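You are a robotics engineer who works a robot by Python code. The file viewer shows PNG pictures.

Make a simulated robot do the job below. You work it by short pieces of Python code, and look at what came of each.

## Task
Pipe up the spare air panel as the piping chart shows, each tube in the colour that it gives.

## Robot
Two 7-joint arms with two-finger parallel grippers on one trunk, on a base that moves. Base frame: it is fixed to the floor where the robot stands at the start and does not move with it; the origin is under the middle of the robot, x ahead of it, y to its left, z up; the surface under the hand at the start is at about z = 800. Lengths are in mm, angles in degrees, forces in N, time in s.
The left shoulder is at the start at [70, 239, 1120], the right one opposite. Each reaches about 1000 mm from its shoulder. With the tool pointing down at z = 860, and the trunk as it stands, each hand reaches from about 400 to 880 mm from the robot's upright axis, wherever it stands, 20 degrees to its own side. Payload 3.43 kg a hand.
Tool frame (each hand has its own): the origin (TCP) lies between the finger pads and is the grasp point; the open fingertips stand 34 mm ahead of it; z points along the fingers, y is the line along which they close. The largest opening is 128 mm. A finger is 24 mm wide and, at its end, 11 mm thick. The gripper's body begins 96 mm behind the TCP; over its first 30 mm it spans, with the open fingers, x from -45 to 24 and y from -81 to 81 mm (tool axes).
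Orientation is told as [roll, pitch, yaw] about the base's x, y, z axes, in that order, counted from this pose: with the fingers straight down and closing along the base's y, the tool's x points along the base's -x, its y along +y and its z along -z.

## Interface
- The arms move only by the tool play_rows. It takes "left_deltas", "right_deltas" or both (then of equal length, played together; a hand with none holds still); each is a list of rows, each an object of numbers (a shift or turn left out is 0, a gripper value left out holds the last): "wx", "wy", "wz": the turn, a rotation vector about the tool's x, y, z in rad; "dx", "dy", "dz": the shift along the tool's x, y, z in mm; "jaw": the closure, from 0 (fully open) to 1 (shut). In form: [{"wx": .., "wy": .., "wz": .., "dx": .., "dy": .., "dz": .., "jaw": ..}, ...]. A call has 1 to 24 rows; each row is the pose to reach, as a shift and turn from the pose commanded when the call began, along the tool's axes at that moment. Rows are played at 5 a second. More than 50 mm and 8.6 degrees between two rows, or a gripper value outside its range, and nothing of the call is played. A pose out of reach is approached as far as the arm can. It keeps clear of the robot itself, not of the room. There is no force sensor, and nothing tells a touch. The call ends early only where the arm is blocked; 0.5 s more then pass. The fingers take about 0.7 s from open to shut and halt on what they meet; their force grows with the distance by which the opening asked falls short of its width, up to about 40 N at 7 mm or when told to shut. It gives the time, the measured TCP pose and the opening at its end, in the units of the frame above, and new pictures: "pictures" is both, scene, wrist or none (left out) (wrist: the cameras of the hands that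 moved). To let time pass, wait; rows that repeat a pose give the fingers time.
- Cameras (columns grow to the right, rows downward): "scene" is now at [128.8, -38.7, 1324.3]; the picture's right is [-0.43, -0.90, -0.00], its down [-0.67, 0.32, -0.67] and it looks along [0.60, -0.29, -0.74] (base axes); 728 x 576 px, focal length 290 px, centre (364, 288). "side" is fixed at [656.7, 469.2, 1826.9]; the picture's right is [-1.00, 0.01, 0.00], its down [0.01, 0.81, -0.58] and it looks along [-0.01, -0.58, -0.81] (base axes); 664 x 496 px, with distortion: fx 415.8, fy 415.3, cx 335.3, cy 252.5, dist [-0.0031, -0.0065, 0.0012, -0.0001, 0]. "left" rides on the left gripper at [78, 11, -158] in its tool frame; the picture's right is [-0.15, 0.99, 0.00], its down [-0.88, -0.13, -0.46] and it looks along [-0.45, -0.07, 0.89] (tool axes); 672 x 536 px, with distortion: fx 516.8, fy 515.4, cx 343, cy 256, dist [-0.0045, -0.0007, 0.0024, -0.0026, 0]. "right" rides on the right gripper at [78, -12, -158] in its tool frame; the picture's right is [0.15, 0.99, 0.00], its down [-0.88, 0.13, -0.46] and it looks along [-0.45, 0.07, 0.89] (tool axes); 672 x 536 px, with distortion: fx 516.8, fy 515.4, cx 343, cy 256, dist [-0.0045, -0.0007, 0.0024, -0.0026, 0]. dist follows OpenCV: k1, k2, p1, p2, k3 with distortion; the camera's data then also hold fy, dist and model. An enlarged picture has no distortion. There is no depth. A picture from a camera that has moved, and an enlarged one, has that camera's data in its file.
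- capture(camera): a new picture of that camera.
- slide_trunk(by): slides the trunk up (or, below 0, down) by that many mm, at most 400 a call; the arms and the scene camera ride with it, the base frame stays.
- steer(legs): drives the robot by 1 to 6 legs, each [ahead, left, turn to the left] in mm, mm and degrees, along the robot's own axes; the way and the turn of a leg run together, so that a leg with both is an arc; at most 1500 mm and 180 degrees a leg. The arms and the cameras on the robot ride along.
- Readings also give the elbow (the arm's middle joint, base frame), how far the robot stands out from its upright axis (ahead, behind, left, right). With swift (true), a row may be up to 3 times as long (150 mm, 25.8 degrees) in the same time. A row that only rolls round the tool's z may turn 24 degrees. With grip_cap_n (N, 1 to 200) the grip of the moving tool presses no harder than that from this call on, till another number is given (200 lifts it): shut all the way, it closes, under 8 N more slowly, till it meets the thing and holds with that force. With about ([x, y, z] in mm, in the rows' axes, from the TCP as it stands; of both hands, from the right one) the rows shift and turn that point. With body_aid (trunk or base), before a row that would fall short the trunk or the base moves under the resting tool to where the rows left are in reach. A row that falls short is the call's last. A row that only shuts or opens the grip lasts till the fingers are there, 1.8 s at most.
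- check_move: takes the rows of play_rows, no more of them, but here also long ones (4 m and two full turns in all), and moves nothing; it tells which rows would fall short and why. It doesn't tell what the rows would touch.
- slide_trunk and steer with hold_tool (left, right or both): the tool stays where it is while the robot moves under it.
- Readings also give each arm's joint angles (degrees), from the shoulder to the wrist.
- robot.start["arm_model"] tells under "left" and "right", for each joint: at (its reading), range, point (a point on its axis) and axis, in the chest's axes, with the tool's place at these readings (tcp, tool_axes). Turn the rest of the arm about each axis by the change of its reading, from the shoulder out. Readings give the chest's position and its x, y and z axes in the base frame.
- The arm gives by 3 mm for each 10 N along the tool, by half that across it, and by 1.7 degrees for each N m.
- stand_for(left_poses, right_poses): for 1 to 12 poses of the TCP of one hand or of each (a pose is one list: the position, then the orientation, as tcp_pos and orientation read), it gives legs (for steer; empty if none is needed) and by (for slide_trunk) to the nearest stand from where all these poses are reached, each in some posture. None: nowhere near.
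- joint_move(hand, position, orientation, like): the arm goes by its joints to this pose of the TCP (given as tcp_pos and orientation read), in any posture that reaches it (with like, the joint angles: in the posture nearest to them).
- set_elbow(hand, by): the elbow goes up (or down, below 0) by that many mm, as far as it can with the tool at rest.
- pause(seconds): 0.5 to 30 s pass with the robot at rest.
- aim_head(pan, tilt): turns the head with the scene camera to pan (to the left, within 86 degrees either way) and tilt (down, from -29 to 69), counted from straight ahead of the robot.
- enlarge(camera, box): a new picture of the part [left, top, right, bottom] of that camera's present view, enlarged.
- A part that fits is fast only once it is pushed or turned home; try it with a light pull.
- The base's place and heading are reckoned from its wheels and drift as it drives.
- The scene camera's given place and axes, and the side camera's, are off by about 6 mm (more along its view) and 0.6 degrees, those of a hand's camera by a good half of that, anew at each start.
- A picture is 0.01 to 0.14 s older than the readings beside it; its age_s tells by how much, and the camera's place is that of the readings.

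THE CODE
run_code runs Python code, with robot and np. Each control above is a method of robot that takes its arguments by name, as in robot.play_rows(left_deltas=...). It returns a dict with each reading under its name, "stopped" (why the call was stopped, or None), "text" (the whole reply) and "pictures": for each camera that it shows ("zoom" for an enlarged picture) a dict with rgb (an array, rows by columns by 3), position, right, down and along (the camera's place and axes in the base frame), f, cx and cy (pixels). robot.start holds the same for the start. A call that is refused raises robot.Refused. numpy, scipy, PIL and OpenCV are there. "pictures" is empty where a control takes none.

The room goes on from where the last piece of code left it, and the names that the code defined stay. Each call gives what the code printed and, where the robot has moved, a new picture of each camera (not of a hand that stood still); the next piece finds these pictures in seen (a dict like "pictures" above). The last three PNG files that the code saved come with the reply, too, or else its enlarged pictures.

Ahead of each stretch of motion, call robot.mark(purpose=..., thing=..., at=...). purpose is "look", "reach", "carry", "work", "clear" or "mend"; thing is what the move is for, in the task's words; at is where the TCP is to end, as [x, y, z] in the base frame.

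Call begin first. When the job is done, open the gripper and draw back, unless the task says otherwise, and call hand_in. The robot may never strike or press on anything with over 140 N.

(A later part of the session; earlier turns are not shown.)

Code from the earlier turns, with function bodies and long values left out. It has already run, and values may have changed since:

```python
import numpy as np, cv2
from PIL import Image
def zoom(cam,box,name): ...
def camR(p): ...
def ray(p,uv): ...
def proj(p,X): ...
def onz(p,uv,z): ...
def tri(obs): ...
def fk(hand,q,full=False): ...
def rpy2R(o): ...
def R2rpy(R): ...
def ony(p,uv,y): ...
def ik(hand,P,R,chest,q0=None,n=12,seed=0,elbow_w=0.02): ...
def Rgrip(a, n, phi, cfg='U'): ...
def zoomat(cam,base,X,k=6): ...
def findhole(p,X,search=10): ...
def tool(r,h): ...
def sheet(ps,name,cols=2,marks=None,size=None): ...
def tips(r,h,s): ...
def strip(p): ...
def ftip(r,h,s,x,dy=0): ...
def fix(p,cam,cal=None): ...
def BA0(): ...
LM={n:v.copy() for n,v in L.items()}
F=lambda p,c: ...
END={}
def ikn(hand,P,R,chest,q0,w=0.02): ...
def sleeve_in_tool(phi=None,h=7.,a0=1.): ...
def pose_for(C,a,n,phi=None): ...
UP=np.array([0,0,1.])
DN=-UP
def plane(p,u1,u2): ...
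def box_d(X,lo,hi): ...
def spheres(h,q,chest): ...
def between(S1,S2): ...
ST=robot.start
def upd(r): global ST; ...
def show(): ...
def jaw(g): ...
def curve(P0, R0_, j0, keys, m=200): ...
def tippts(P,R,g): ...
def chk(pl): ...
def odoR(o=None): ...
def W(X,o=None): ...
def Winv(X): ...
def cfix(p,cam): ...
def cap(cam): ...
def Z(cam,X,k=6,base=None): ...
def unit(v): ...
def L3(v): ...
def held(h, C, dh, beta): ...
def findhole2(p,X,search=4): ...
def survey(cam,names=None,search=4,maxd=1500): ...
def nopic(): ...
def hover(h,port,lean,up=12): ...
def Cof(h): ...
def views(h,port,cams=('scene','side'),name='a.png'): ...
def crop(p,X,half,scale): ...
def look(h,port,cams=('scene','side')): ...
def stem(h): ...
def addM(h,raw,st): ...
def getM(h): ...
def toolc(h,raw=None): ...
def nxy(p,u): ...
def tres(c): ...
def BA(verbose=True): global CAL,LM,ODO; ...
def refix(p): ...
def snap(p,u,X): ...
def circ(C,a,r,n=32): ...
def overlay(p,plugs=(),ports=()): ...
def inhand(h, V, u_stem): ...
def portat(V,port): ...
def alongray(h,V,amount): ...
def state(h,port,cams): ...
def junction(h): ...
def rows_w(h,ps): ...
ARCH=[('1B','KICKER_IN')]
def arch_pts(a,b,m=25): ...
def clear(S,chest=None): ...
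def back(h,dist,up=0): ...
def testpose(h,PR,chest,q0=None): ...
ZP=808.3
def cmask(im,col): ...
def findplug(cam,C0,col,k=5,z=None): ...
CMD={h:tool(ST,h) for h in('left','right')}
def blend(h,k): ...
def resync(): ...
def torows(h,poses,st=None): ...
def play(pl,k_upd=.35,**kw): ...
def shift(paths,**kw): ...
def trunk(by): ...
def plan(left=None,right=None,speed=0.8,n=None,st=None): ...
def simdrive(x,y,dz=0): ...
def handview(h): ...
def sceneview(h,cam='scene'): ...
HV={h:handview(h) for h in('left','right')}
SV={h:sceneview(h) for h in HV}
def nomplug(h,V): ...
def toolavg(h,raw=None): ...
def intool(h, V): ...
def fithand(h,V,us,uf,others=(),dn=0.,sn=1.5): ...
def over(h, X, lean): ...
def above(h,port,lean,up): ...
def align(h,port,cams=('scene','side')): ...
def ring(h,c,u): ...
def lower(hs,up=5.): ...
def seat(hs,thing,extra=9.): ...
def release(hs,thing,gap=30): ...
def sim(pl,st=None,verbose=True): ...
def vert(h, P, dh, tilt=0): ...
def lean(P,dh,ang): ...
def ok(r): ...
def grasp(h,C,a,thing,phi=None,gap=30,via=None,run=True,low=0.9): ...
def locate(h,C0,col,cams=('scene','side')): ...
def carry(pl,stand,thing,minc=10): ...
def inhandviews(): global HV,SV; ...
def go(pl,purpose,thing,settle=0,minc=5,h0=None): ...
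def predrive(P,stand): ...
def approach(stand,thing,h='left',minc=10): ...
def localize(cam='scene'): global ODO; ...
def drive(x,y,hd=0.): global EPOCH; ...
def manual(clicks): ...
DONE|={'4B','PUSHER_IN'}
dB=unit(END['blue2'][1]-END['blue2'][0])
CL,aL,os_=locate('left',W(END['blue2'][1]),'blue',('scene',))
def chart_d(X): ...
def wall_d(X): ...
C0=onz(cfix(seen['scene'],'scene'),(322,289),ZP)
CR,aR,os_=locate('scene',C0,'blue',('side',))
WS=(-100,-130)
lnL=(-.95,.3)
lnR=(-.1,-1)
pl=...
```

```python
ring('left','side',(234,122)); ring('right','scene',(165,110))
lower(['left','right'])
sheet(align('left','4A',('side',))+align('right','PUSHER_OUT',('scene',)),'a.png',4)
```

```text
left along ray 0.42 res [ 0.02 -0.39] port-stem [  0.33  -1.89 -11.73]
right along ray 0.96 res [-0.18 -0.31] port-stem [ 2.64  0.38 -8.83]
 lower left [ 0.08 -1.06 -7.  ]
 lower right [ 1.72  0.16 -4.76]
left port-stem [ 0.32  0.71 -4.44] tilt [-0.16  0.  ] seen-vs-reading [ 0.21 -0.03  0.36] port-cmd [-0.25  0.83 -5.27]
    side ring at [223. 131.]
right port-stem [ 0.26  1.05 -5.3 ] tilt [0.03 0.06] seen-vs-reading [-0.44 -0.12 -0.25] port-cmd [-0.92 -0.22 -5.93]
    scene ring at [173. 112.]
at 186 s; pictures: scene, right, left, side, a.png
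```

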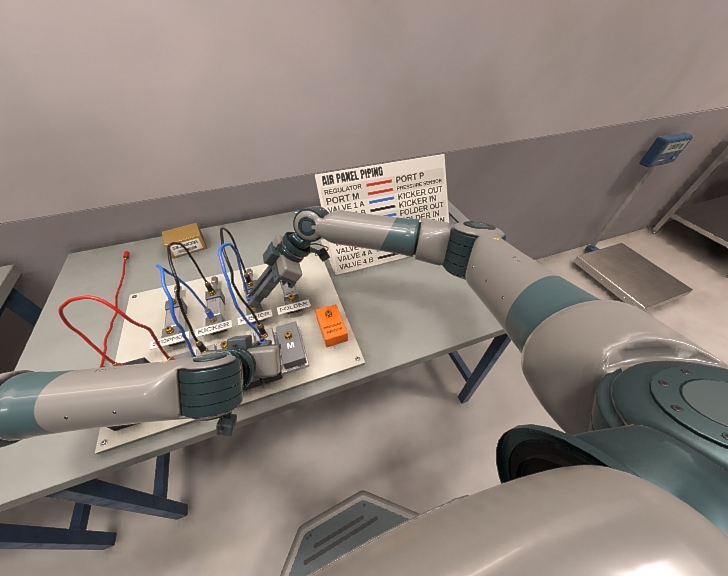

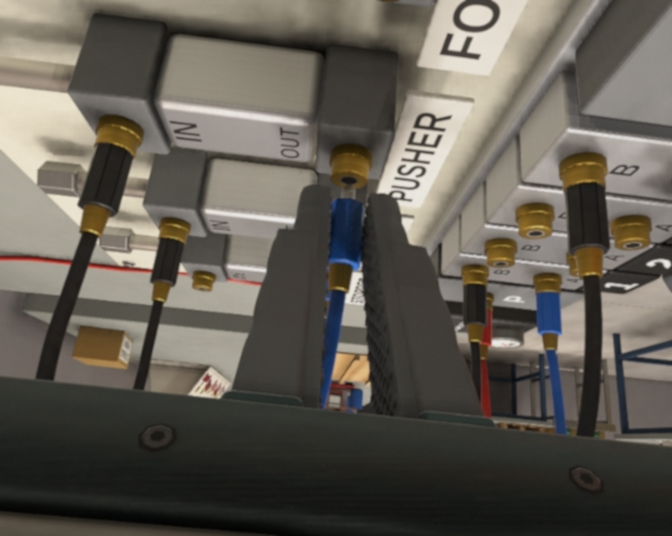

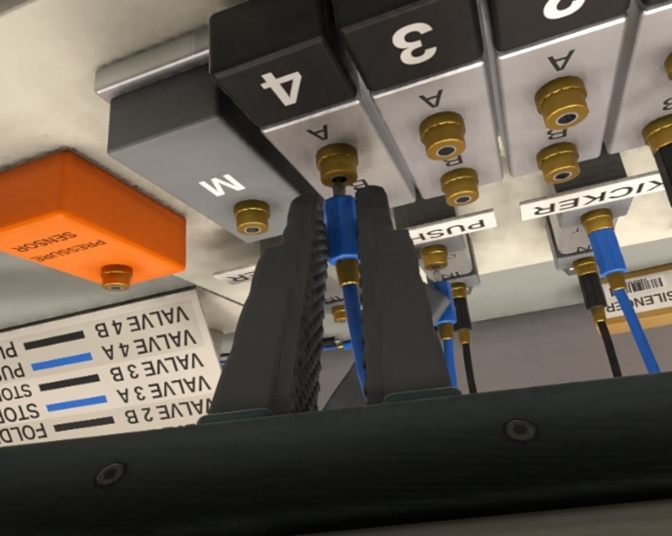

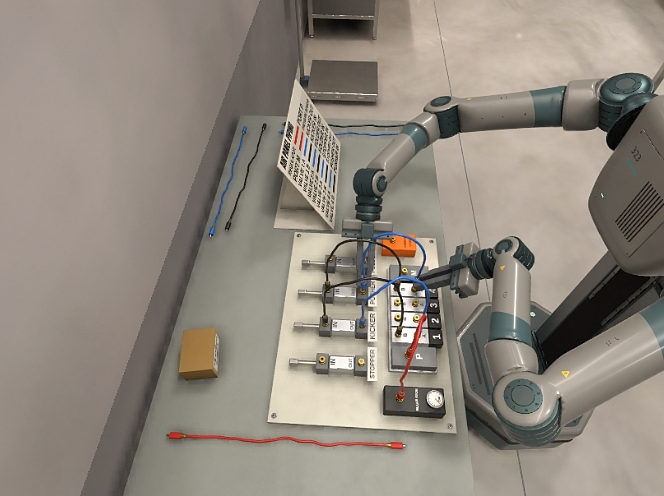

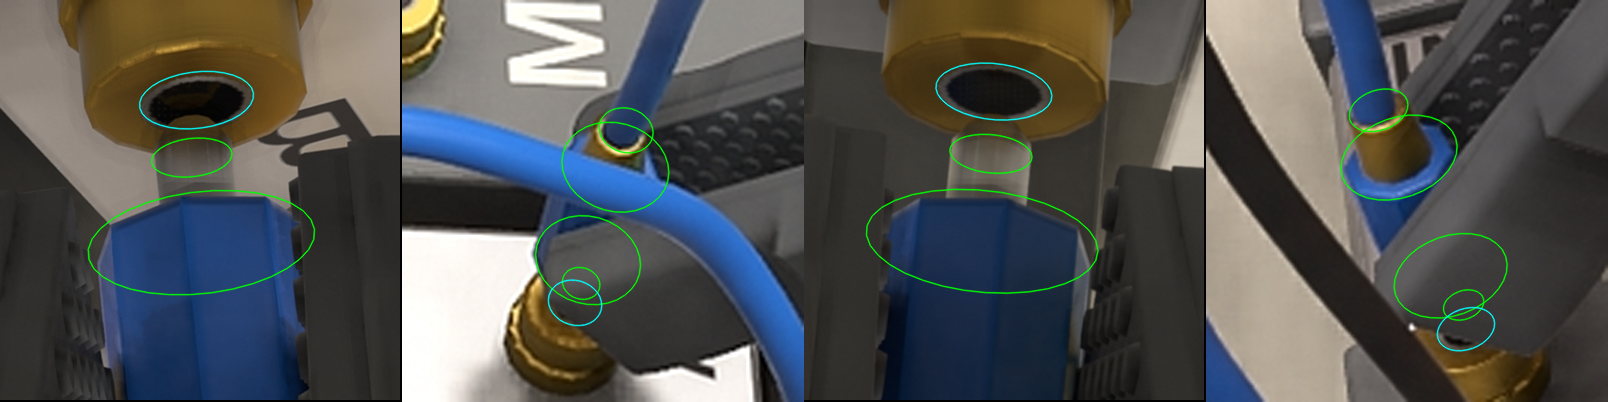

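```python
ring('left','side',(219,135)); ring('right','scene',(171,113))
sheet(seat(['left','right'],'blue tube into valve 4 A and PUSHER OUT'),'a.png',2)
```

```text
left along ray 0.63 res [ 0.03 -0.58] port-stem [-0.19  0.91 -4.14]
right along ray 0.34 res [ 0.01 -0.01] port-stem [ 0.25  0.75 -5.15]
 seat left [-0.36  0.94 -0.  ] -11.2
 seat right [-0.22  0.28 -0.  ] -12.1
left measured-cmd [-1.3  -1.14  1.16] 13.4
right measured-cmd [-0.32 -0.79  0.09] 13.5
at 188 s; pictures: scene, right, left, side, a.png
```

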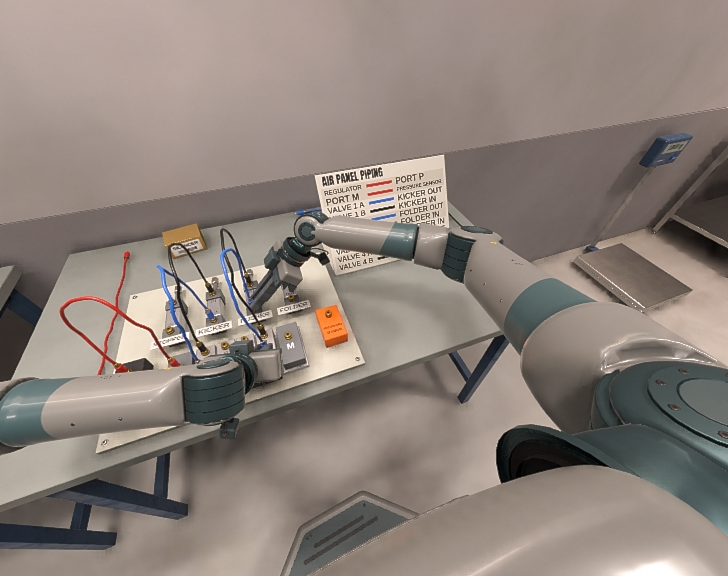

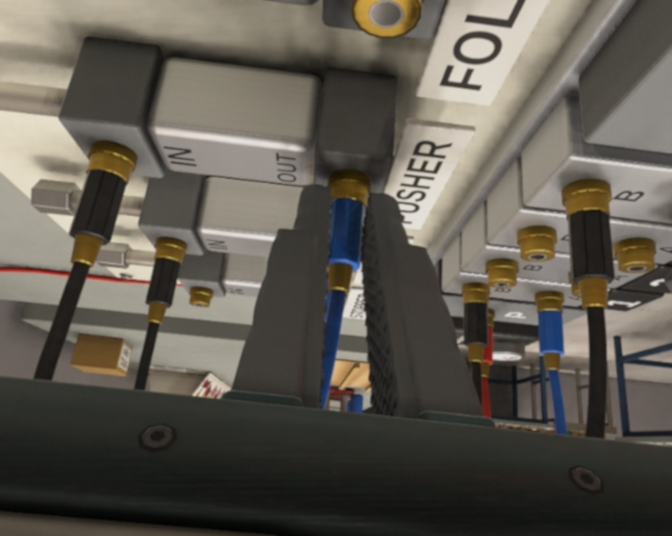

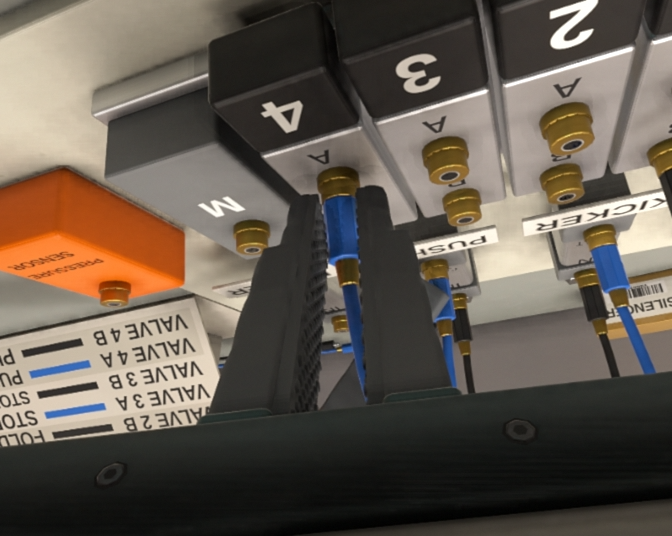

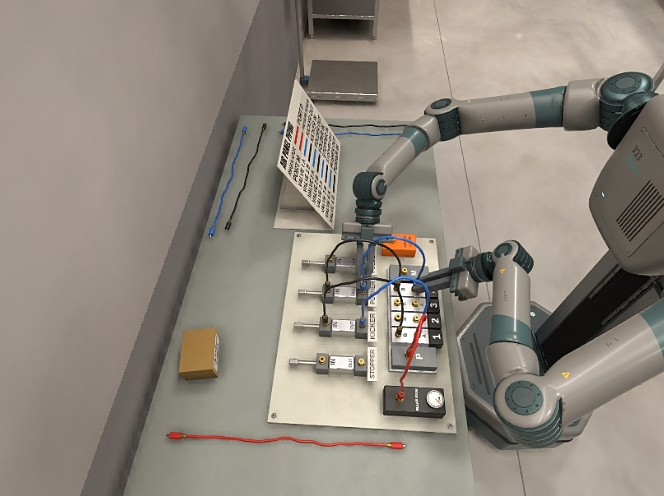

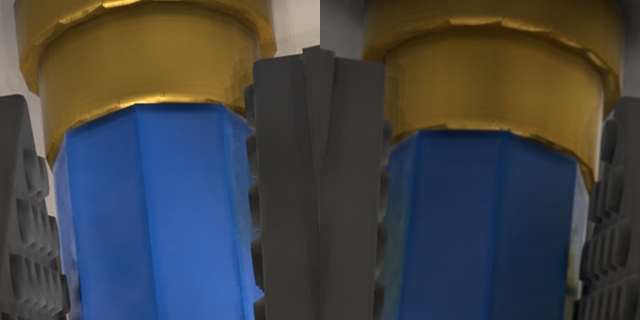

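```python
js=release(['left','right'],'blue tube'); sheet(js,'a.png',2)
DONE|={'4A','PUSHER_OUT'}; ARCH.append(('4A','PUSHER_OUT'))
def pinch(C,dh,ang,h=7.3):
    # leaning toward dh; the low (+x) finger corner stands h below C
    R=Rgrip(DN,[dh[0],dh[1],0],ang); return np.array(C,float)-UP*h-R@np.array([12,0,34.]),R
for ch in [(240,-340,1255),(270,-340,1255)]:
    testpose('left',pinch(W(END['black1'][1]),(-.2,.98),30),ch,[80,30,-90,80,90,-70,-45])
    testpose('left',pinch(W(END['blue1'][1]),(-.55,.84),45),ch,[80,30,-90,80,90,-70,-45])
    testpose('left',pose_for(W([925,-120,808]),(.05,1,0),UP,42),ch)
A=(250,-340)
pl=plan(left=[(*back('left',45),jaw(34)),(*lean([365,-90,1010],(-.9,.4),15),None),(*lean([410,-100,1170],(-.5,.85),8),None),(*lean(predrive([960,-335,1165],A),(-.2,.98),18),None)],
        right=[(*back('right',45),jaw(34)),(*lean([570,-200,990],(-.1,-1),25),None),(*lean([560,-310,1090],(-.1,-1),10),None),(*vert('right',predrive([905,-620,1140],A),-dB,0),None)]); sim(pl); chk(pl)
```

```text
left [ 240. -340. 1255.] err 0.0 [ 66.  10. -76.  55.  84. -60. -41.] elb [ 700.  -55. 1089.] {'wall': 7, '1B': 2, '1A': 31, '4B': 11, '4A': 18}
left [ 240. -340. 1255.] err 0.0 [ 59.  17. -70.  63.  74. -42. -21.] elb [ 671.   -6. 1047.] {'wall': 3, 'table': 68, '1B': -55, '1A': -13, '4B': 27, '4A': 21}
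left [ 240. -340. 1255.] err 0.0 [  78.    5. -116.   59.   66. -101.  -32.] elb [ 724.  -93. 1152.] {'table': 60, '4B': 44, '4A': 51}
left [ 270. -340. 1255.] err 0.0 [ 64.  14. -76.  65.  80. -60. -34.] elb [ 721.  -29. 1077.] {'wall': 7, '1B': -6, '1A': 22, '4B': 23, '4A': 30}
left [ 270. -340. 1255.] err 0.0 [ 55.  19. -67.  72.  66. -44. -15.] elb [ 684.   12. 1027.] {'wall': 3, 'table': 68, '1B': -49, '1A': -27, '4B': 34, '4A': 25}
left [ 270. -340. 1255.] err 0.0 [  80.    6. -120.   68.   70. -101.  -25.] elb [ 757.  -79. 1167.] {'table': 60, '4B': 59, '4A': 64}
 sim left 18 {'lim': (4.0, 2), 'tip_panel': (9.0, 0), 'f_4A': (17.0, 0)} [ 96.  16. -78.  73.  98. -88. -21.]
 sim right 18 {'tip_panel': (9.0, 0), 'f_4A': (16.0, 0)} [100.  43. -87.  89.  97. -99. -38.]
 check: every row is in reach
at 189 s; pictures: scene, right, left, side, a.png
```

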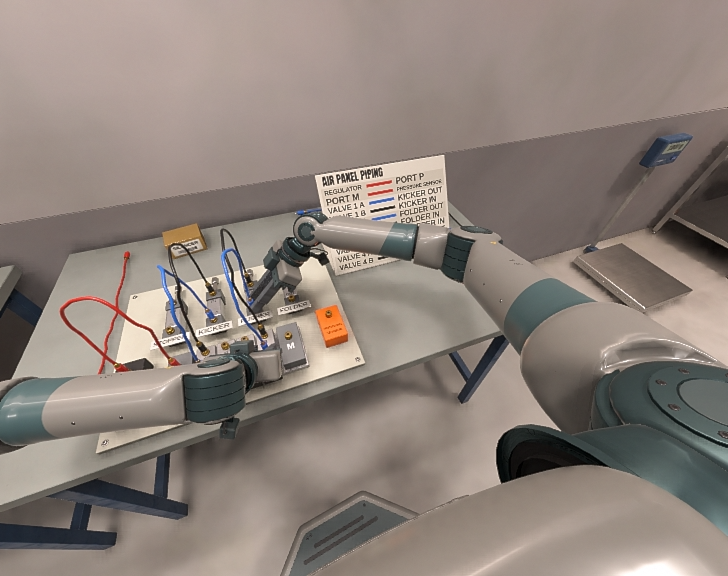

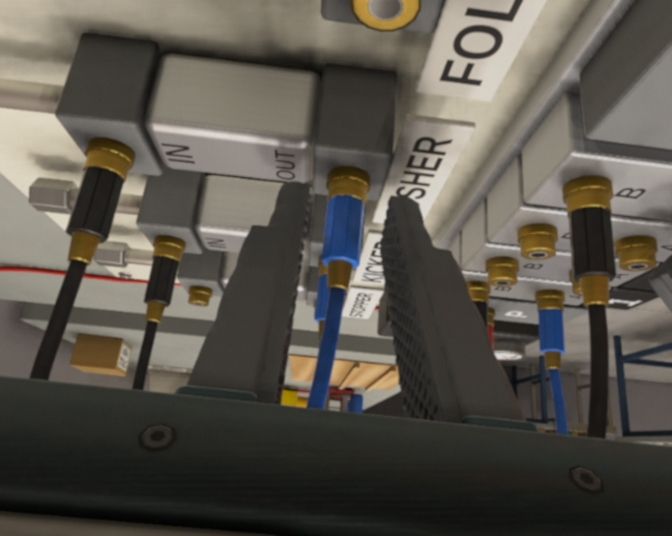

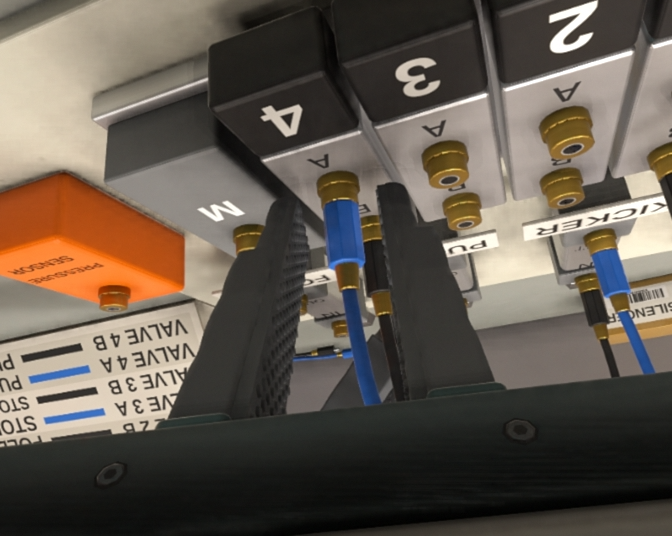

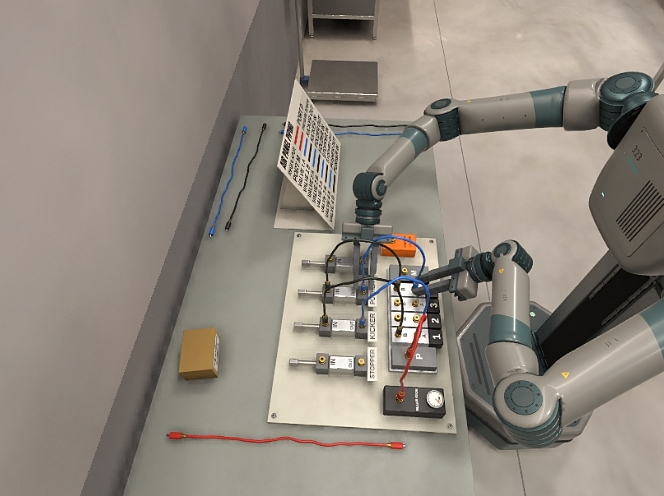

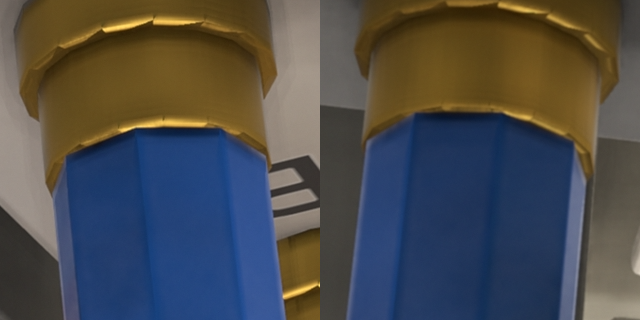

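```python
for ch in [(270,-430,1320),(290,-460,1340),(270,-480,1300)]:
    testpose('left',pinch(W(END['black1'][1]),(-.25,.97),28),ch,[80,20,-95,70,80,-70,-40])
    testpose('left',pinch(W(END['blue1'][1]),(-.65,.76),40),ch,[80,20,-95,70,80,-70,-40])
    testpose('left',pinch(W([985,-100,808]),(-.1,1),20),ch,[80,20,-95,70,80,-70,-40])
    testpose('left',pose_for(W([910,-130,808]),(.05,1,0),UP,42),ch)
nopic()
```

```text
left [ 270. -430. 1320.] err 0.0 [ 61.  20. -80.  64.  83. -55. -39.] elb [ 701.  -69. 1126.] {'wall': 8, '1B': 32, '4B': 30, '4A': 52}
left [ 270. -430. 1320.] err 0.0 [ 57.  25. -80.  70.  68. -36.  -7.] elb [ 677.  -33. 1109.] {'wall': 6, '1B': -9, '1A': 44, '4B': 28, '4A': 39}
left [ 270. -430. 1320.] err 0.0 [ 61.  37. -75.  55.  92. -68. -73.] elb [ 659.   41. 1153.] {'wall': 23, '1B': 25, '1A': 52}
left [ 270. -430. 1320.] err 0.0 [  72.   15. -116.   69.   59.  -99.  -27.] elb [ 734. -105. 1181.] {'chart': 65, 'table': 60, 'panel': 61}
left [ 290. -460. 1340.] err 0.0 [ 57.  24. -78.  68.  81. -55. -39.] elb [ 701.  -70. 1130.] {'wall': 8, '1B': 35, '4B': 33, '4A': 63}
left [ 290. -460. 1340.] err 0.0 [ 52.  29. -74.  73.  66. -38. -10.] elb [ 670.  -41. 1106.] {'wall': 6, '1B': -12, '1A': 39, '4B': 20, '4A': 41}
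left [ 290. -460. 1340.] err 0.0 [ 60.  40. -77.  56.  95. -66. -76.] elb [ 663.   31. 1171.] {'wall': 23, '1B': 37}
left [ 290. -460. 1340.] err 0.0 [  70.   19. -115.   73.   56.  -98.  -25.] elb [ 742. -106. 1188.] {'chart': 65, 'table': 60, 'panel': 61}
left [ 270. -480. 1300.] err 0.0 [ 62.  26. -78.  68.  85. -57. -41.] elb [ 691.  -78. 1117.] {'wall': 8, '1B': 27, '4B': 13, '4A': 40}
left [ 270. -480. 1300.] err 0.0 [ 57.  31. -77.  73.  73. -38. -12.] elb [ 665.  -46. 1100.] {'wall': 6, '1B': -16, '1A': 34, '4B': 6, '4A': 21}
left [ 270. -480. 1300.] err 0.0 [ 65.  40. -81.  52.  99. -68. -79.] elb [ 657.   12. 1160.] {'wall': 23, '1B': 20, '1A': 55, '4A': 65}
left [ 270. -480. 1300.] err 0.0 [  75.   21. -116.   75.   58.  -98.  -28.] elb [ 729. -109. 1180.] {'chart': 64, 'table': 60, 'panel': 61}
at 189 s; pictures: n.png
```

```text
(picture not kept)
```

```python
A=(280,-440)
pl=plan(left=[(*back('left',45),jaw(34)),(*lean([365,-90,1010],(-.9,.4),15),None),(*lean([400,-70,1165],(-.5,.85),8),None),(*lean(predrive([940,-330,1160],A),(-.25,.97),12),jaw(40))],
        right=[(*back('right',45),jaw(34)),(*lean([570,-200,990],(-.1,-1),25),None),(*lean([545,-300,1050],(-.1,-1),10),None),(*vert('right',predrive([895,-700,1070],A),-dB,0),None)])
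go(pl,'clear','blue tube')
robot.mark(purpose='reach',thing='black tube',at=[940,-330,1240]); trunk(80)
approach(A,'black tube'); show()
C0=W(END['black1'][1]); C1=W(END['blue1'][1])
PV=[crop(Z('side',C0),C0,80,2.5),crop(Z('scene',C0),C0,80,2.5),crop(Z('side',C1),C1,80,2.5),crop(Z('scene',C1),C1,80,2.5)]; sheet(PV,'a.png',4,[C0,C0,C1,C1])
```

```text
sim left 17 {'lim': (4.0, 2), 'tip_panel': (9.0, 0), 'f_4A': (17.0, 0)} [ 97.  29. -80.  89.  99. -92. -15.]
 sim right 17 {'tip_panel': (9.0, 0), 'f_4A': (16.0, 0)} [ 93.  45. -88. 100.  93. -94. -30.]
 check: every row is in reach
  left err [-3.7 -1.4 -1.9] 0.11 gap 39.7
  right err [-2.  -0.8 -0.7] 0.23 gap 34.4
 drive {('left', 'wall'): 49, ('right', 'chart'): 43}
 base [287.5, -440.0, 1.7]
 odo [  9.15 -11.72  -0.19] n 2 res max 0.1
left [ 944.9 -326.1 1238.5] [  0.2 -12.  -74.9] gap 39.7 q [ 92.  28. -73.  90.  94. -97. -13.] elb [ 742.  -13. 1366.]
right [ 906.8 -695.4 1150. ] [-0.1 -0.2 86.1] gap 34.4 q [ 89.  47. -82. 102.  91. -98. -29.] elb [ 691. -958. 1340.]
base [287.5, -440.0, 1.7] chest [294.8, -438.8, 1341.3] t 198.5
at 198 s; pictures: scene, right, left, side, a.png
```

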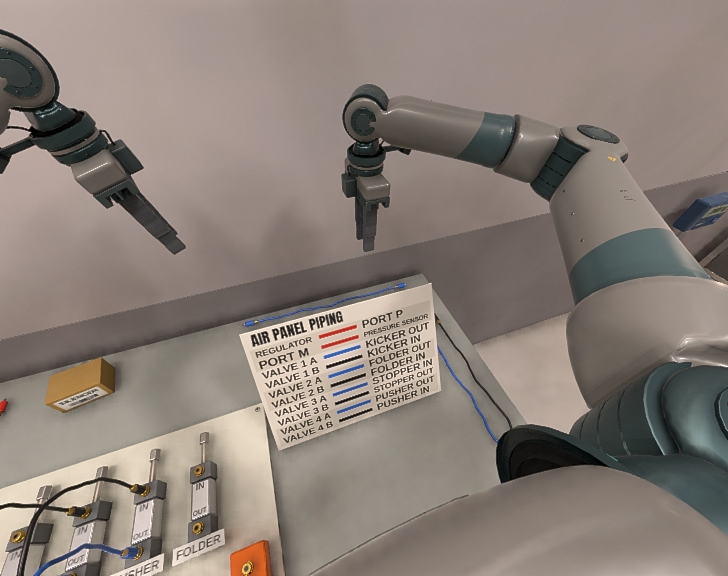

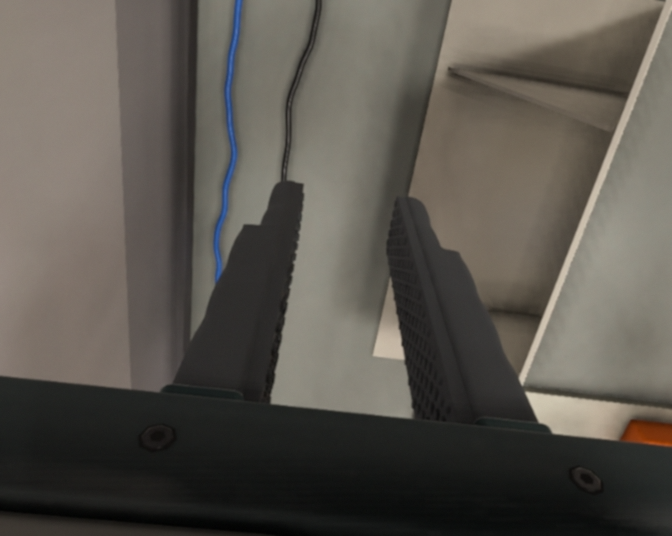

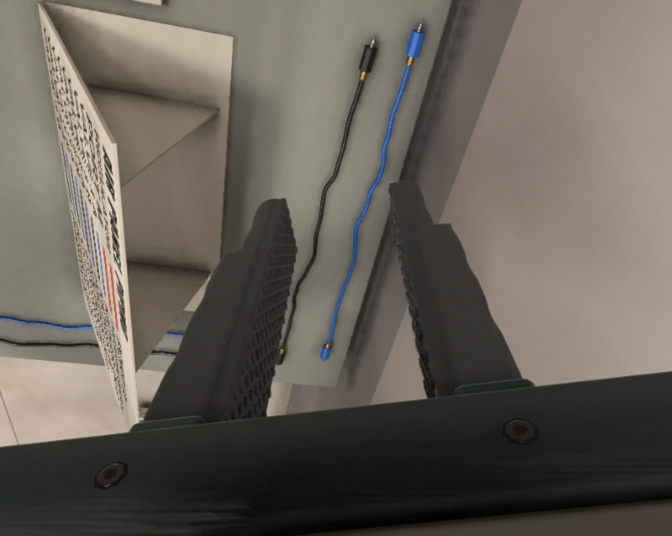

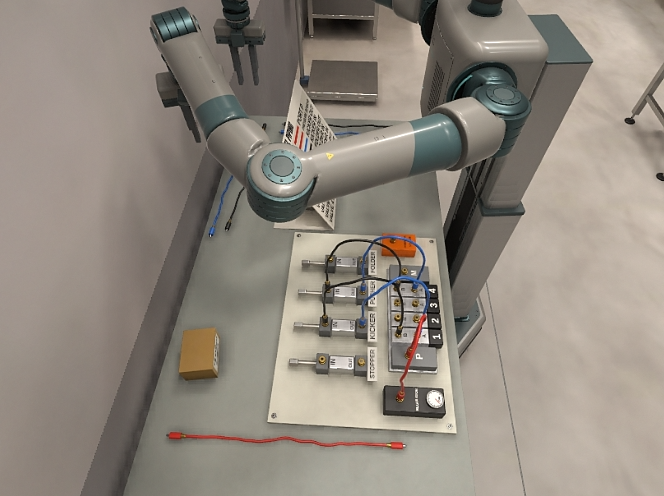

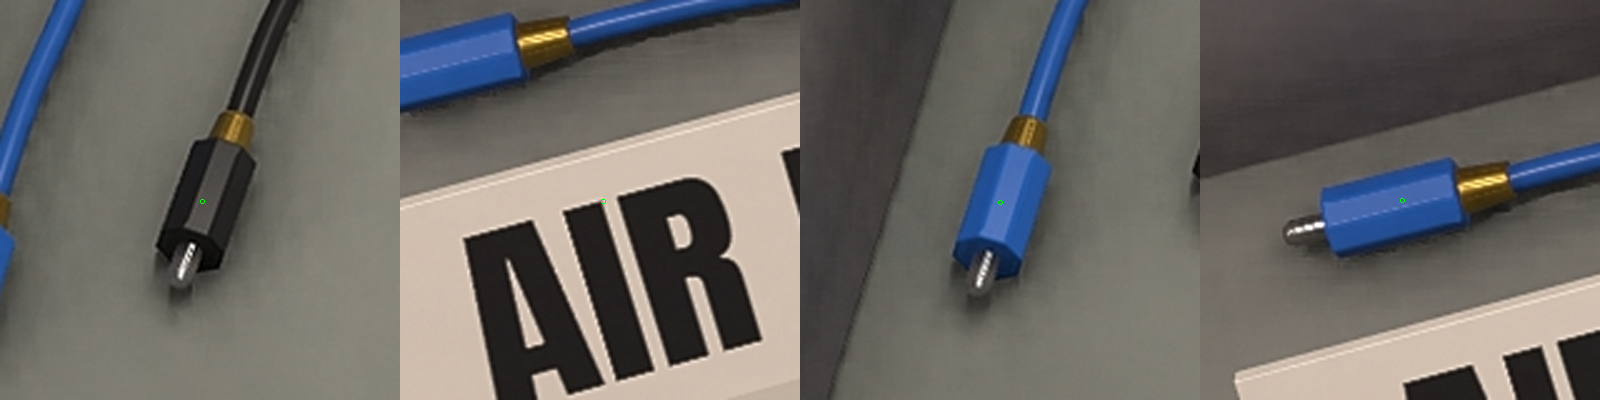

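```python
n1,c1=plane(cfix(seen['left'],'left'),(521,0),(441,222)); n2,c2=plane(cfix(seen['scene'],'scene'),(20,340),(500,216)); n3,c3=plane(cfix(seen['right'],'right'),(114,5),(131,385)); n4,c4=plane(cfix(seen['side'],'side'),(166,283),(81,495))
for y in(-600,-350): print([Winv(np.linalg.solve(np.array([a[0],b[0],[0,1,0]]),[a[1],b[1],y])).round() for a,b in[((n1,c1),(n4,c4)),((n3,c3),(n4,c4)),((n1,c1),(n2,c2)),((n3,c3),(n2,c2))]])
CK,aK=manual([(PV[0],(181,277),(236,117))]); CB,aB=manual([(PV[2],(181,284),(231,120)),(PV[3],(97,232),(308,177))]); CK[2]=CB[2]=ZP; print(CK,aK,CB,aB)
dh=(-.25,.97)
pl=plan(left=[(*pinch(CK+[-15,10,170],dh,22),jaw(40)),(*pinch(CK+UP*45,dh,28),jaw(40))]); go(pl,'reach','black tube',minc=0); show()
print({k:v for k,v in clear(spheres('left',ST['left_joint angles'],np.array(ST['chest position']))).items() if v<70})
v=Z('left',CK,4); sheet([overlay(v,[(CK,aK)])],'a.png',size=.7)
```

```text
[array([1207., -586.,  583.]), array([1196., -586.,  602.]), array([1068., -587.,  942.]), array([1058., -587.,  951.])]
[array([1182., -336.,  683.]), array([1177., -336.,  694.]), array([1086., -337.,  933.]), array([1080., -337.,  938.])]
   [ 996.66 -371.37  808.3 ] [ 990.79 -415.53  808.3 ] 44.6 [0.13 0.99 0.  ]
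   [1043.11 -350.19  808.3 ] [1039.44 -394.65  808.3 ] 44.6 [0.08 1.   0.  ]
   [1042.95 -351.51  808.3 ] [1039.6  -393.34  808.3 ] 42.0 [0.08 1.   0.  ]
[ 993.92 -391.96  808.3 ] [0.13 0.99 0.  ] [1041.39 -370.93  808.3 ] [0.08 1.   0.  ]
 sim left 12 {'wall': (9.0, 11)} [ 61.  24. -79.  72.  81. -57. -33.]
 check: every row is in reach
  left err [-1.08  1.17 -2.65] 0.35 gap 39.7
left [ 991.5 -385.6  879. ] [  0.  -28.  -75.9] gap 39.7 q [ 60.  22. -76.  72.  79. -59. -34.] elb [ 709.  -55. 1145.]
right [ 907.3 -695.5 1149.8] [-0.1 -0.2 86.1] gap 34.4 q [ 89.  47. -82. 102.  91. -98. -29.] elb [ 691. -958. 1340.]
base [287.5, -439.9, 1.7] chest [295.2, -439.1, 1341.6] t 201.3
{'wall': 9, '1B': 48, '4B': 54}
at 201 s; pictures: scene, left, side, a.png
```

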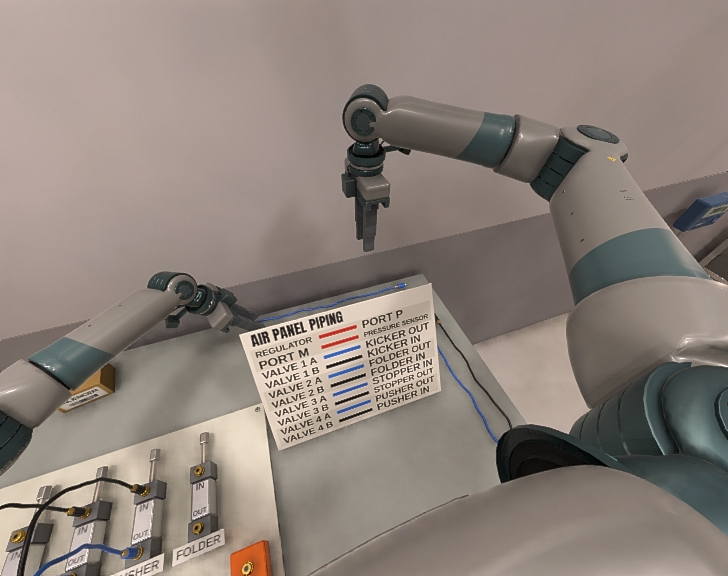

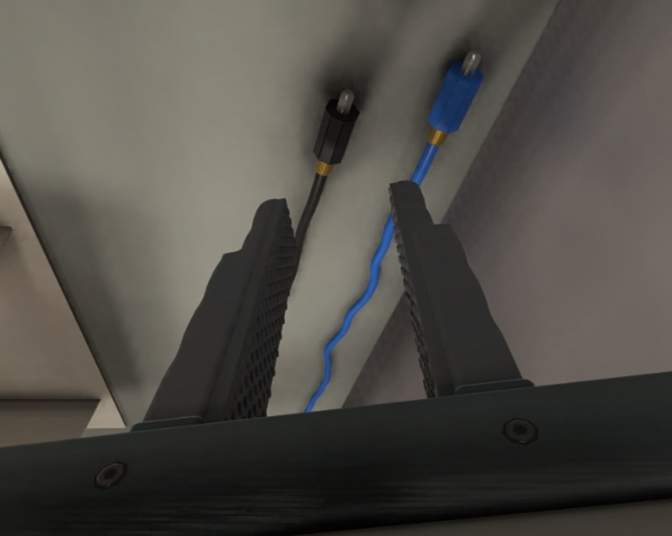

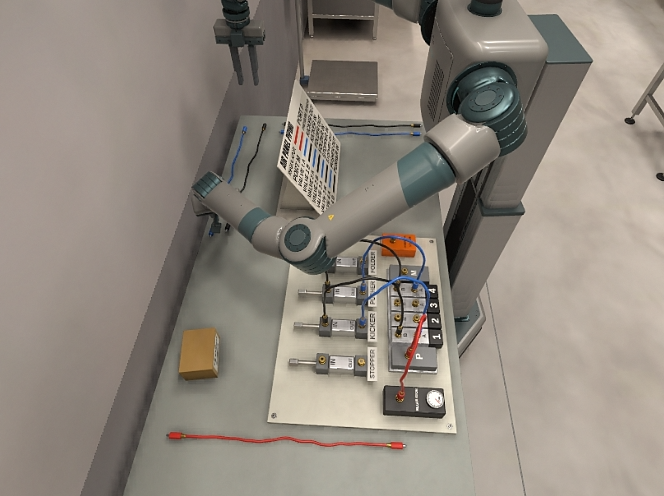

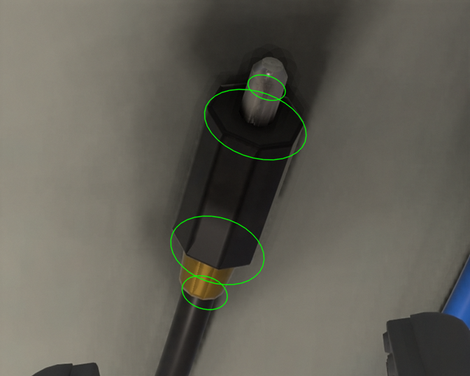

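```python
robot.mark(purpose='reach',thing='black tube',at=L3(CMD['left'][0]))
upd(robot.set_elbow(hand='left',by=80)); blend('left',.5); show()
P1=pinch(CK,dh,28,7.8)
pl=plan(left=[(P1[0]+UP*15,P1[1],jaw(36)),(*P1,jaw(36))],speed=.6); pl['left'].append(pl['left'][-1]); sim(pl)
T1=W([905,-135,ZP])
pl2=plan(left=[(*P1,1),(*pinch(CK+[-12,25,16],dh,28),1),(*pinch(T1+[0,-50,16],(.0,1),28),1),(*pinch(T1+UP*1.5,(.05,1),28),1)]); sim(pl2); chk(pl2)
```

```text
left [ 991.7 -385.7  879. ] [  0.  -28.1 -75.7] gap 39.7 q [  75.   22. -105.   72.   99.  -42.  -34.] elb [ 744.  -56. 1225.]
right [ 909.  -696.4 1149.9] [-0.1 -0.2 86.1] gap 34.4 q [ 89.  47. -82. 102.  91. -98. -29.] elb [ 691. -958. 1340.]
base [287.5, -440.0, 1.7] chest [297.9, -440.6, 1340.4] t 202.6
 sim left 4 {'tipz': (800.5, 2), 'wall': (9.0, 0)} [  70.   22. -103.   67.   97.  -41.  -37.]
 sim left 10 {'tipz': (800.5, 1), 'wall': (9.0, 0)} [ 64.  47. -94.  75. 109. -54. -78.]
 check: every row is in reach
at 203 s; pictures: scene, side
```

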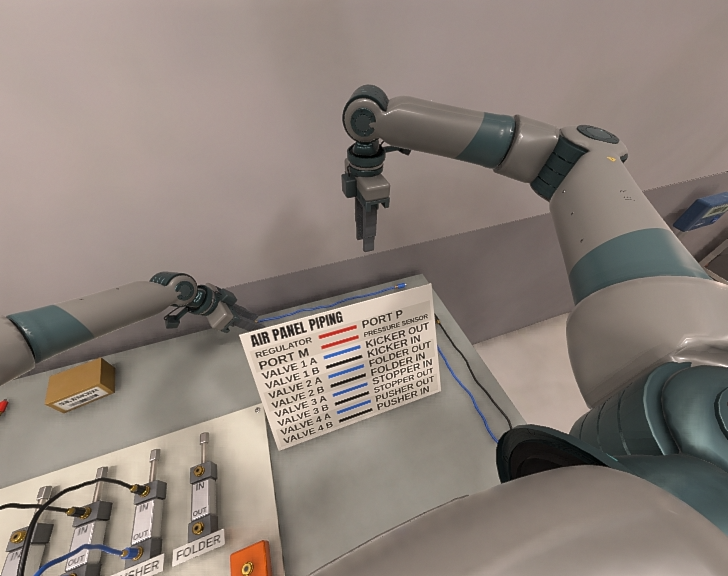

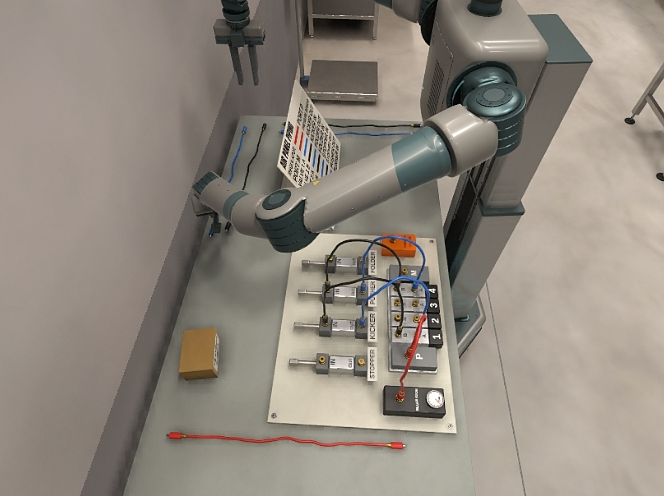

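```python
robot.mark(purpose='reach',thing='black tube',at=L3(P1[0])); play(pl,k_upd=.15); shift({'left':[[0,0,0,1]]}); print('gap',ST['left_finger_gap'])
v=cap('left'); Image.fromarray(v['rgb']).save('a.png')
assert 10<ST['left_finger_gap']<24
pl2=plan(left=[(*pinch(CK+[-12,25,16],dh,28),1),(*pinch(T1+[0,-50,16],(.0,1),28),1),(*pinch(T1+UP*1.0,(.05,1),28),1)],speed=.6)
go(pl2,'carry','black tube, out from behind the chart',minc=0); show()
```

```text
left err [ 0.12 -1.03  1.45] 0.17 gap 35.4
gap 12.7
 sim left 11 {'tipz': (802.0, 10), 'wall': (14.0, 0)} [ 64.  47. -93.  75. 108. -54. -78.]
 check: every row is in reach
  left err [-2.24  1.61  0.35] 0.33 gap 13.7
left [ 911.9 -140.9  838. ] [  0.  -28.3 -93. ] gap 13.7 q [ 67.  45. -99.  74. 112. -52. -80.] elb [ 644.   93. 1212.]
right [ 908.2 -696.  1150.2] [-0.1 -0.2 86.1] gap 34.4 q [ 89.  47. -82. 102.  91. -98. -29.] elb [ 691. -958. 1340.]
base [287.5, -440.0, 1.7] chest [295.7, -438.1, 1340.7] t 206.9
at 207 s; pictures: scene, left, side, a.png
```

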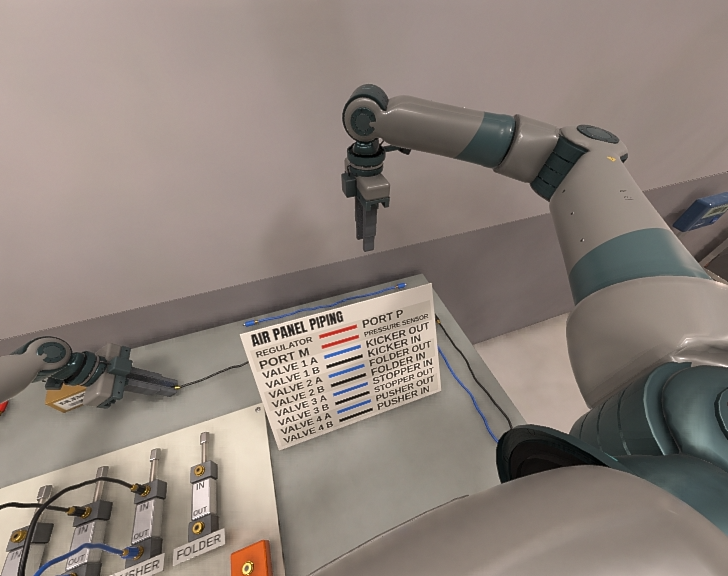

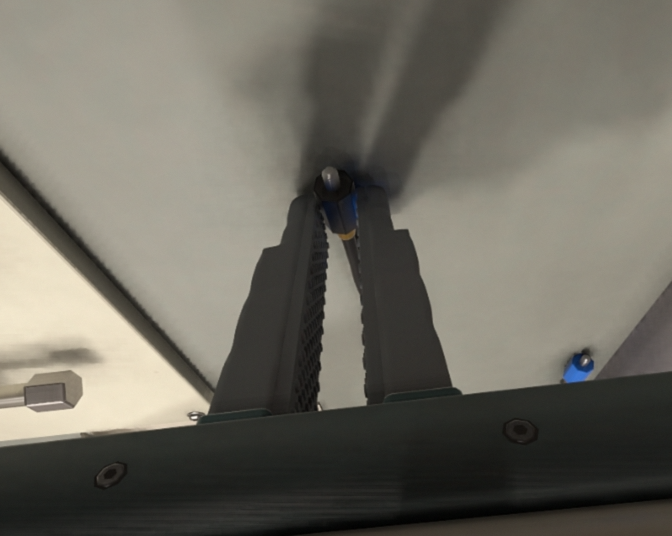

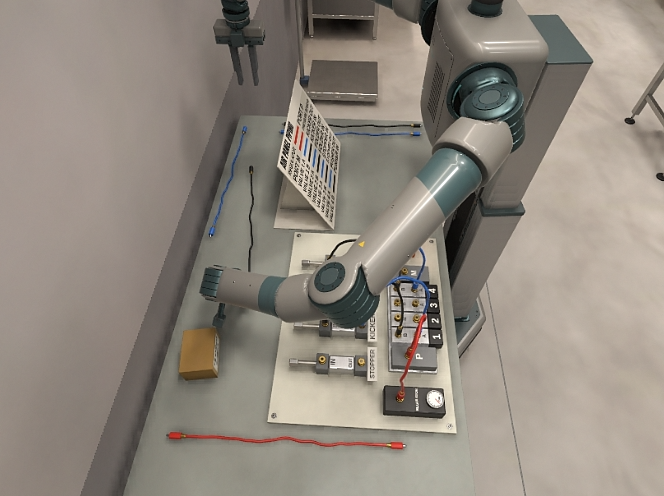

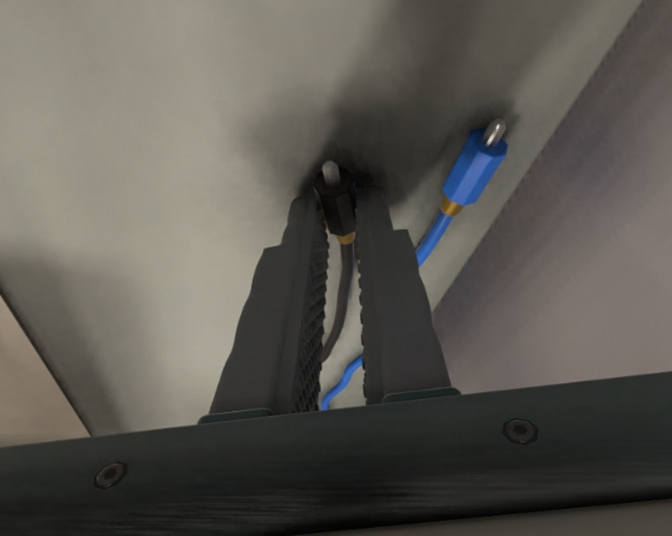

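```python
robot.mark(purpose='clear',thing='black tube',at=L3(CMD['left'][0])); shift({'left':[[0,0,0,jaw(36)]]})
dh2=(-.63,.78)
pl=plan(left=[(CMD['left'][0]+[0,3,35],CMD['left'][1],jaw(40)),(*pinch(CB+[-45,80,65],(-.45,.9),35),jaw(46)),(*pinch(CB+UP*35,dh2,40),jaw(46))]); go(pl,'reach','blue tube',minc=0); show()
print({k:v for k,v in clear(spheres('left',ST['left_joint angles'],np.array(ST['chest position']))).items() if v<70})
v=Z('left',CB,4); sheet([overlay(v,[(CB,aB)])],'a.png',size=.7)
```

```text
sim left 10 {'tipz': (819.3, 0), 'tip_wall': (0.0, 9), 'wall': (5.0, 9)} [ 67.  29. -97.  76.  73. -28.   1.]
 check: every row is in reach
Traceback (most recent call last):
  File "code90", line 4, in <module>
    pl=plan(left=[(CMD['left'][0]+[0,3,35],CMD['left'][1],jaw(40)),(*pinch(CB+[-45,80,65],(-.45,.9),35),jaw(46)),(*pinch(CB+UP*35,dh2,40),jaw(46))]); go(pl,'reach','blue tube',minc=0); show()
                                                                                                                                                      ~~^^^^^^^^^^^^^^^^^^^^^^^^^^^^^^^
  File "code63", line 7, in go
    w=sim(pl); r=chk(pl); assert ok(r) and min(v[0] for k,v in w.items() if k[1] in('chart','wall','tip_wall','tip_chart','gap','chest'))>minc
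                                 ^^^^^^^^^^^^^^^^^^^^^^^^^^^^^^^^^^^^^^^^^^^^^^^^^^^^^^^^^^^^^^^^^^^^^^^^^^^^^^^^^^^^^^^^^^^^^^^^^^^^^^^^^^^^^
AssertionError
at 208 s; pictures: scene, left, side
```

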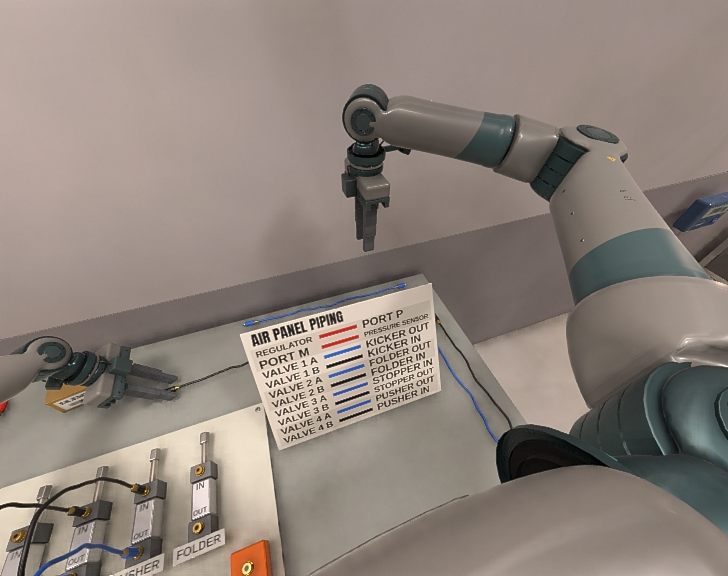

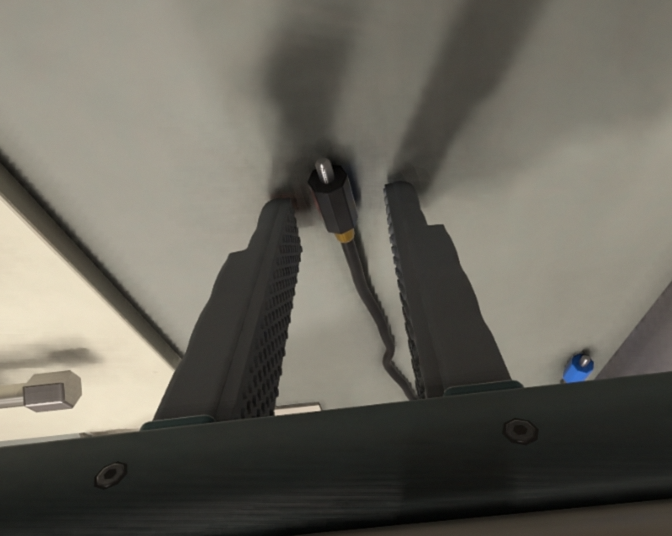

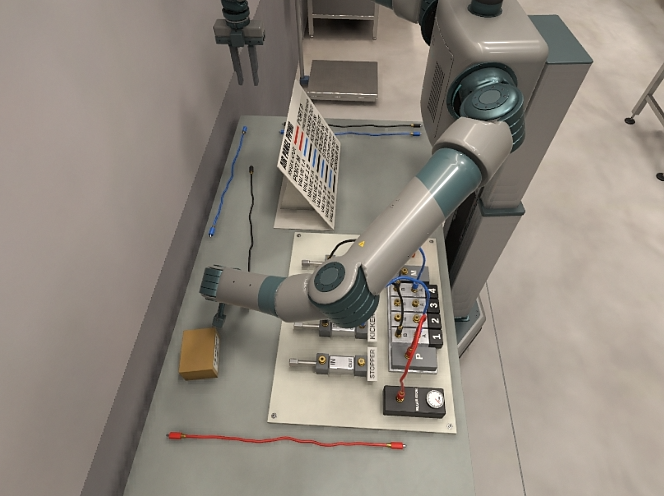

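```python
CBp=CB+4*np.array([-.63,.78,0])-4.5*np.array([.78,.63,0])
pl=plan(left=[(CMD['left'][0]+[0,3,35],CMD['left'][1],jaw(40)),(*pinch(CB+[-50,80,65],(-.45,.9),35),jaw(44)),(*pinch(CBp+UP*35,dh2,40),jaw(44))],speed=.65); go(pl,'reach','blue tube',minc=3); show()
print({k:v for k,v in clear(spheres('left',ST['left_joint angles'],np.array(ST['chest position']))).items() if v<70})
v=Z('left',CB,4); sheet([overlay(v,[(CB,aB)])],'a.png',size=.7)
```

```text
sim left 12 {'tipz': (816.0, 0), 'tip_wall': (7.0, 11), 'wall': (11.0, 11)} [ 66.  29. -96.  77.  71. -29.   3.]
 check: every row is in reach
  left err [ 2.59  0.89 -1.86] 0.19 gap 43.2
left [1030.  -359.9  867.9] [  0.1 -39.9 -51. ] gap 43.2 q [  73.   26. -108.   76.   76.  -22.    6.] elb [ 729.  -25. 1217.]
right [ 907.6 -695.3 1149.8] [-0.1 -0.2 86.1] gap 34.4 q [ 89.  47. -82. 102.  91. -98. -29.] elb [ 688. -956. 1342.]
base [287.5, -439.9, 1.7] chest [297.1, -438.7, 1341.9] t 211.3
{'wall': 4}
at 211 s; pictures: scene, left, side, a.png
```

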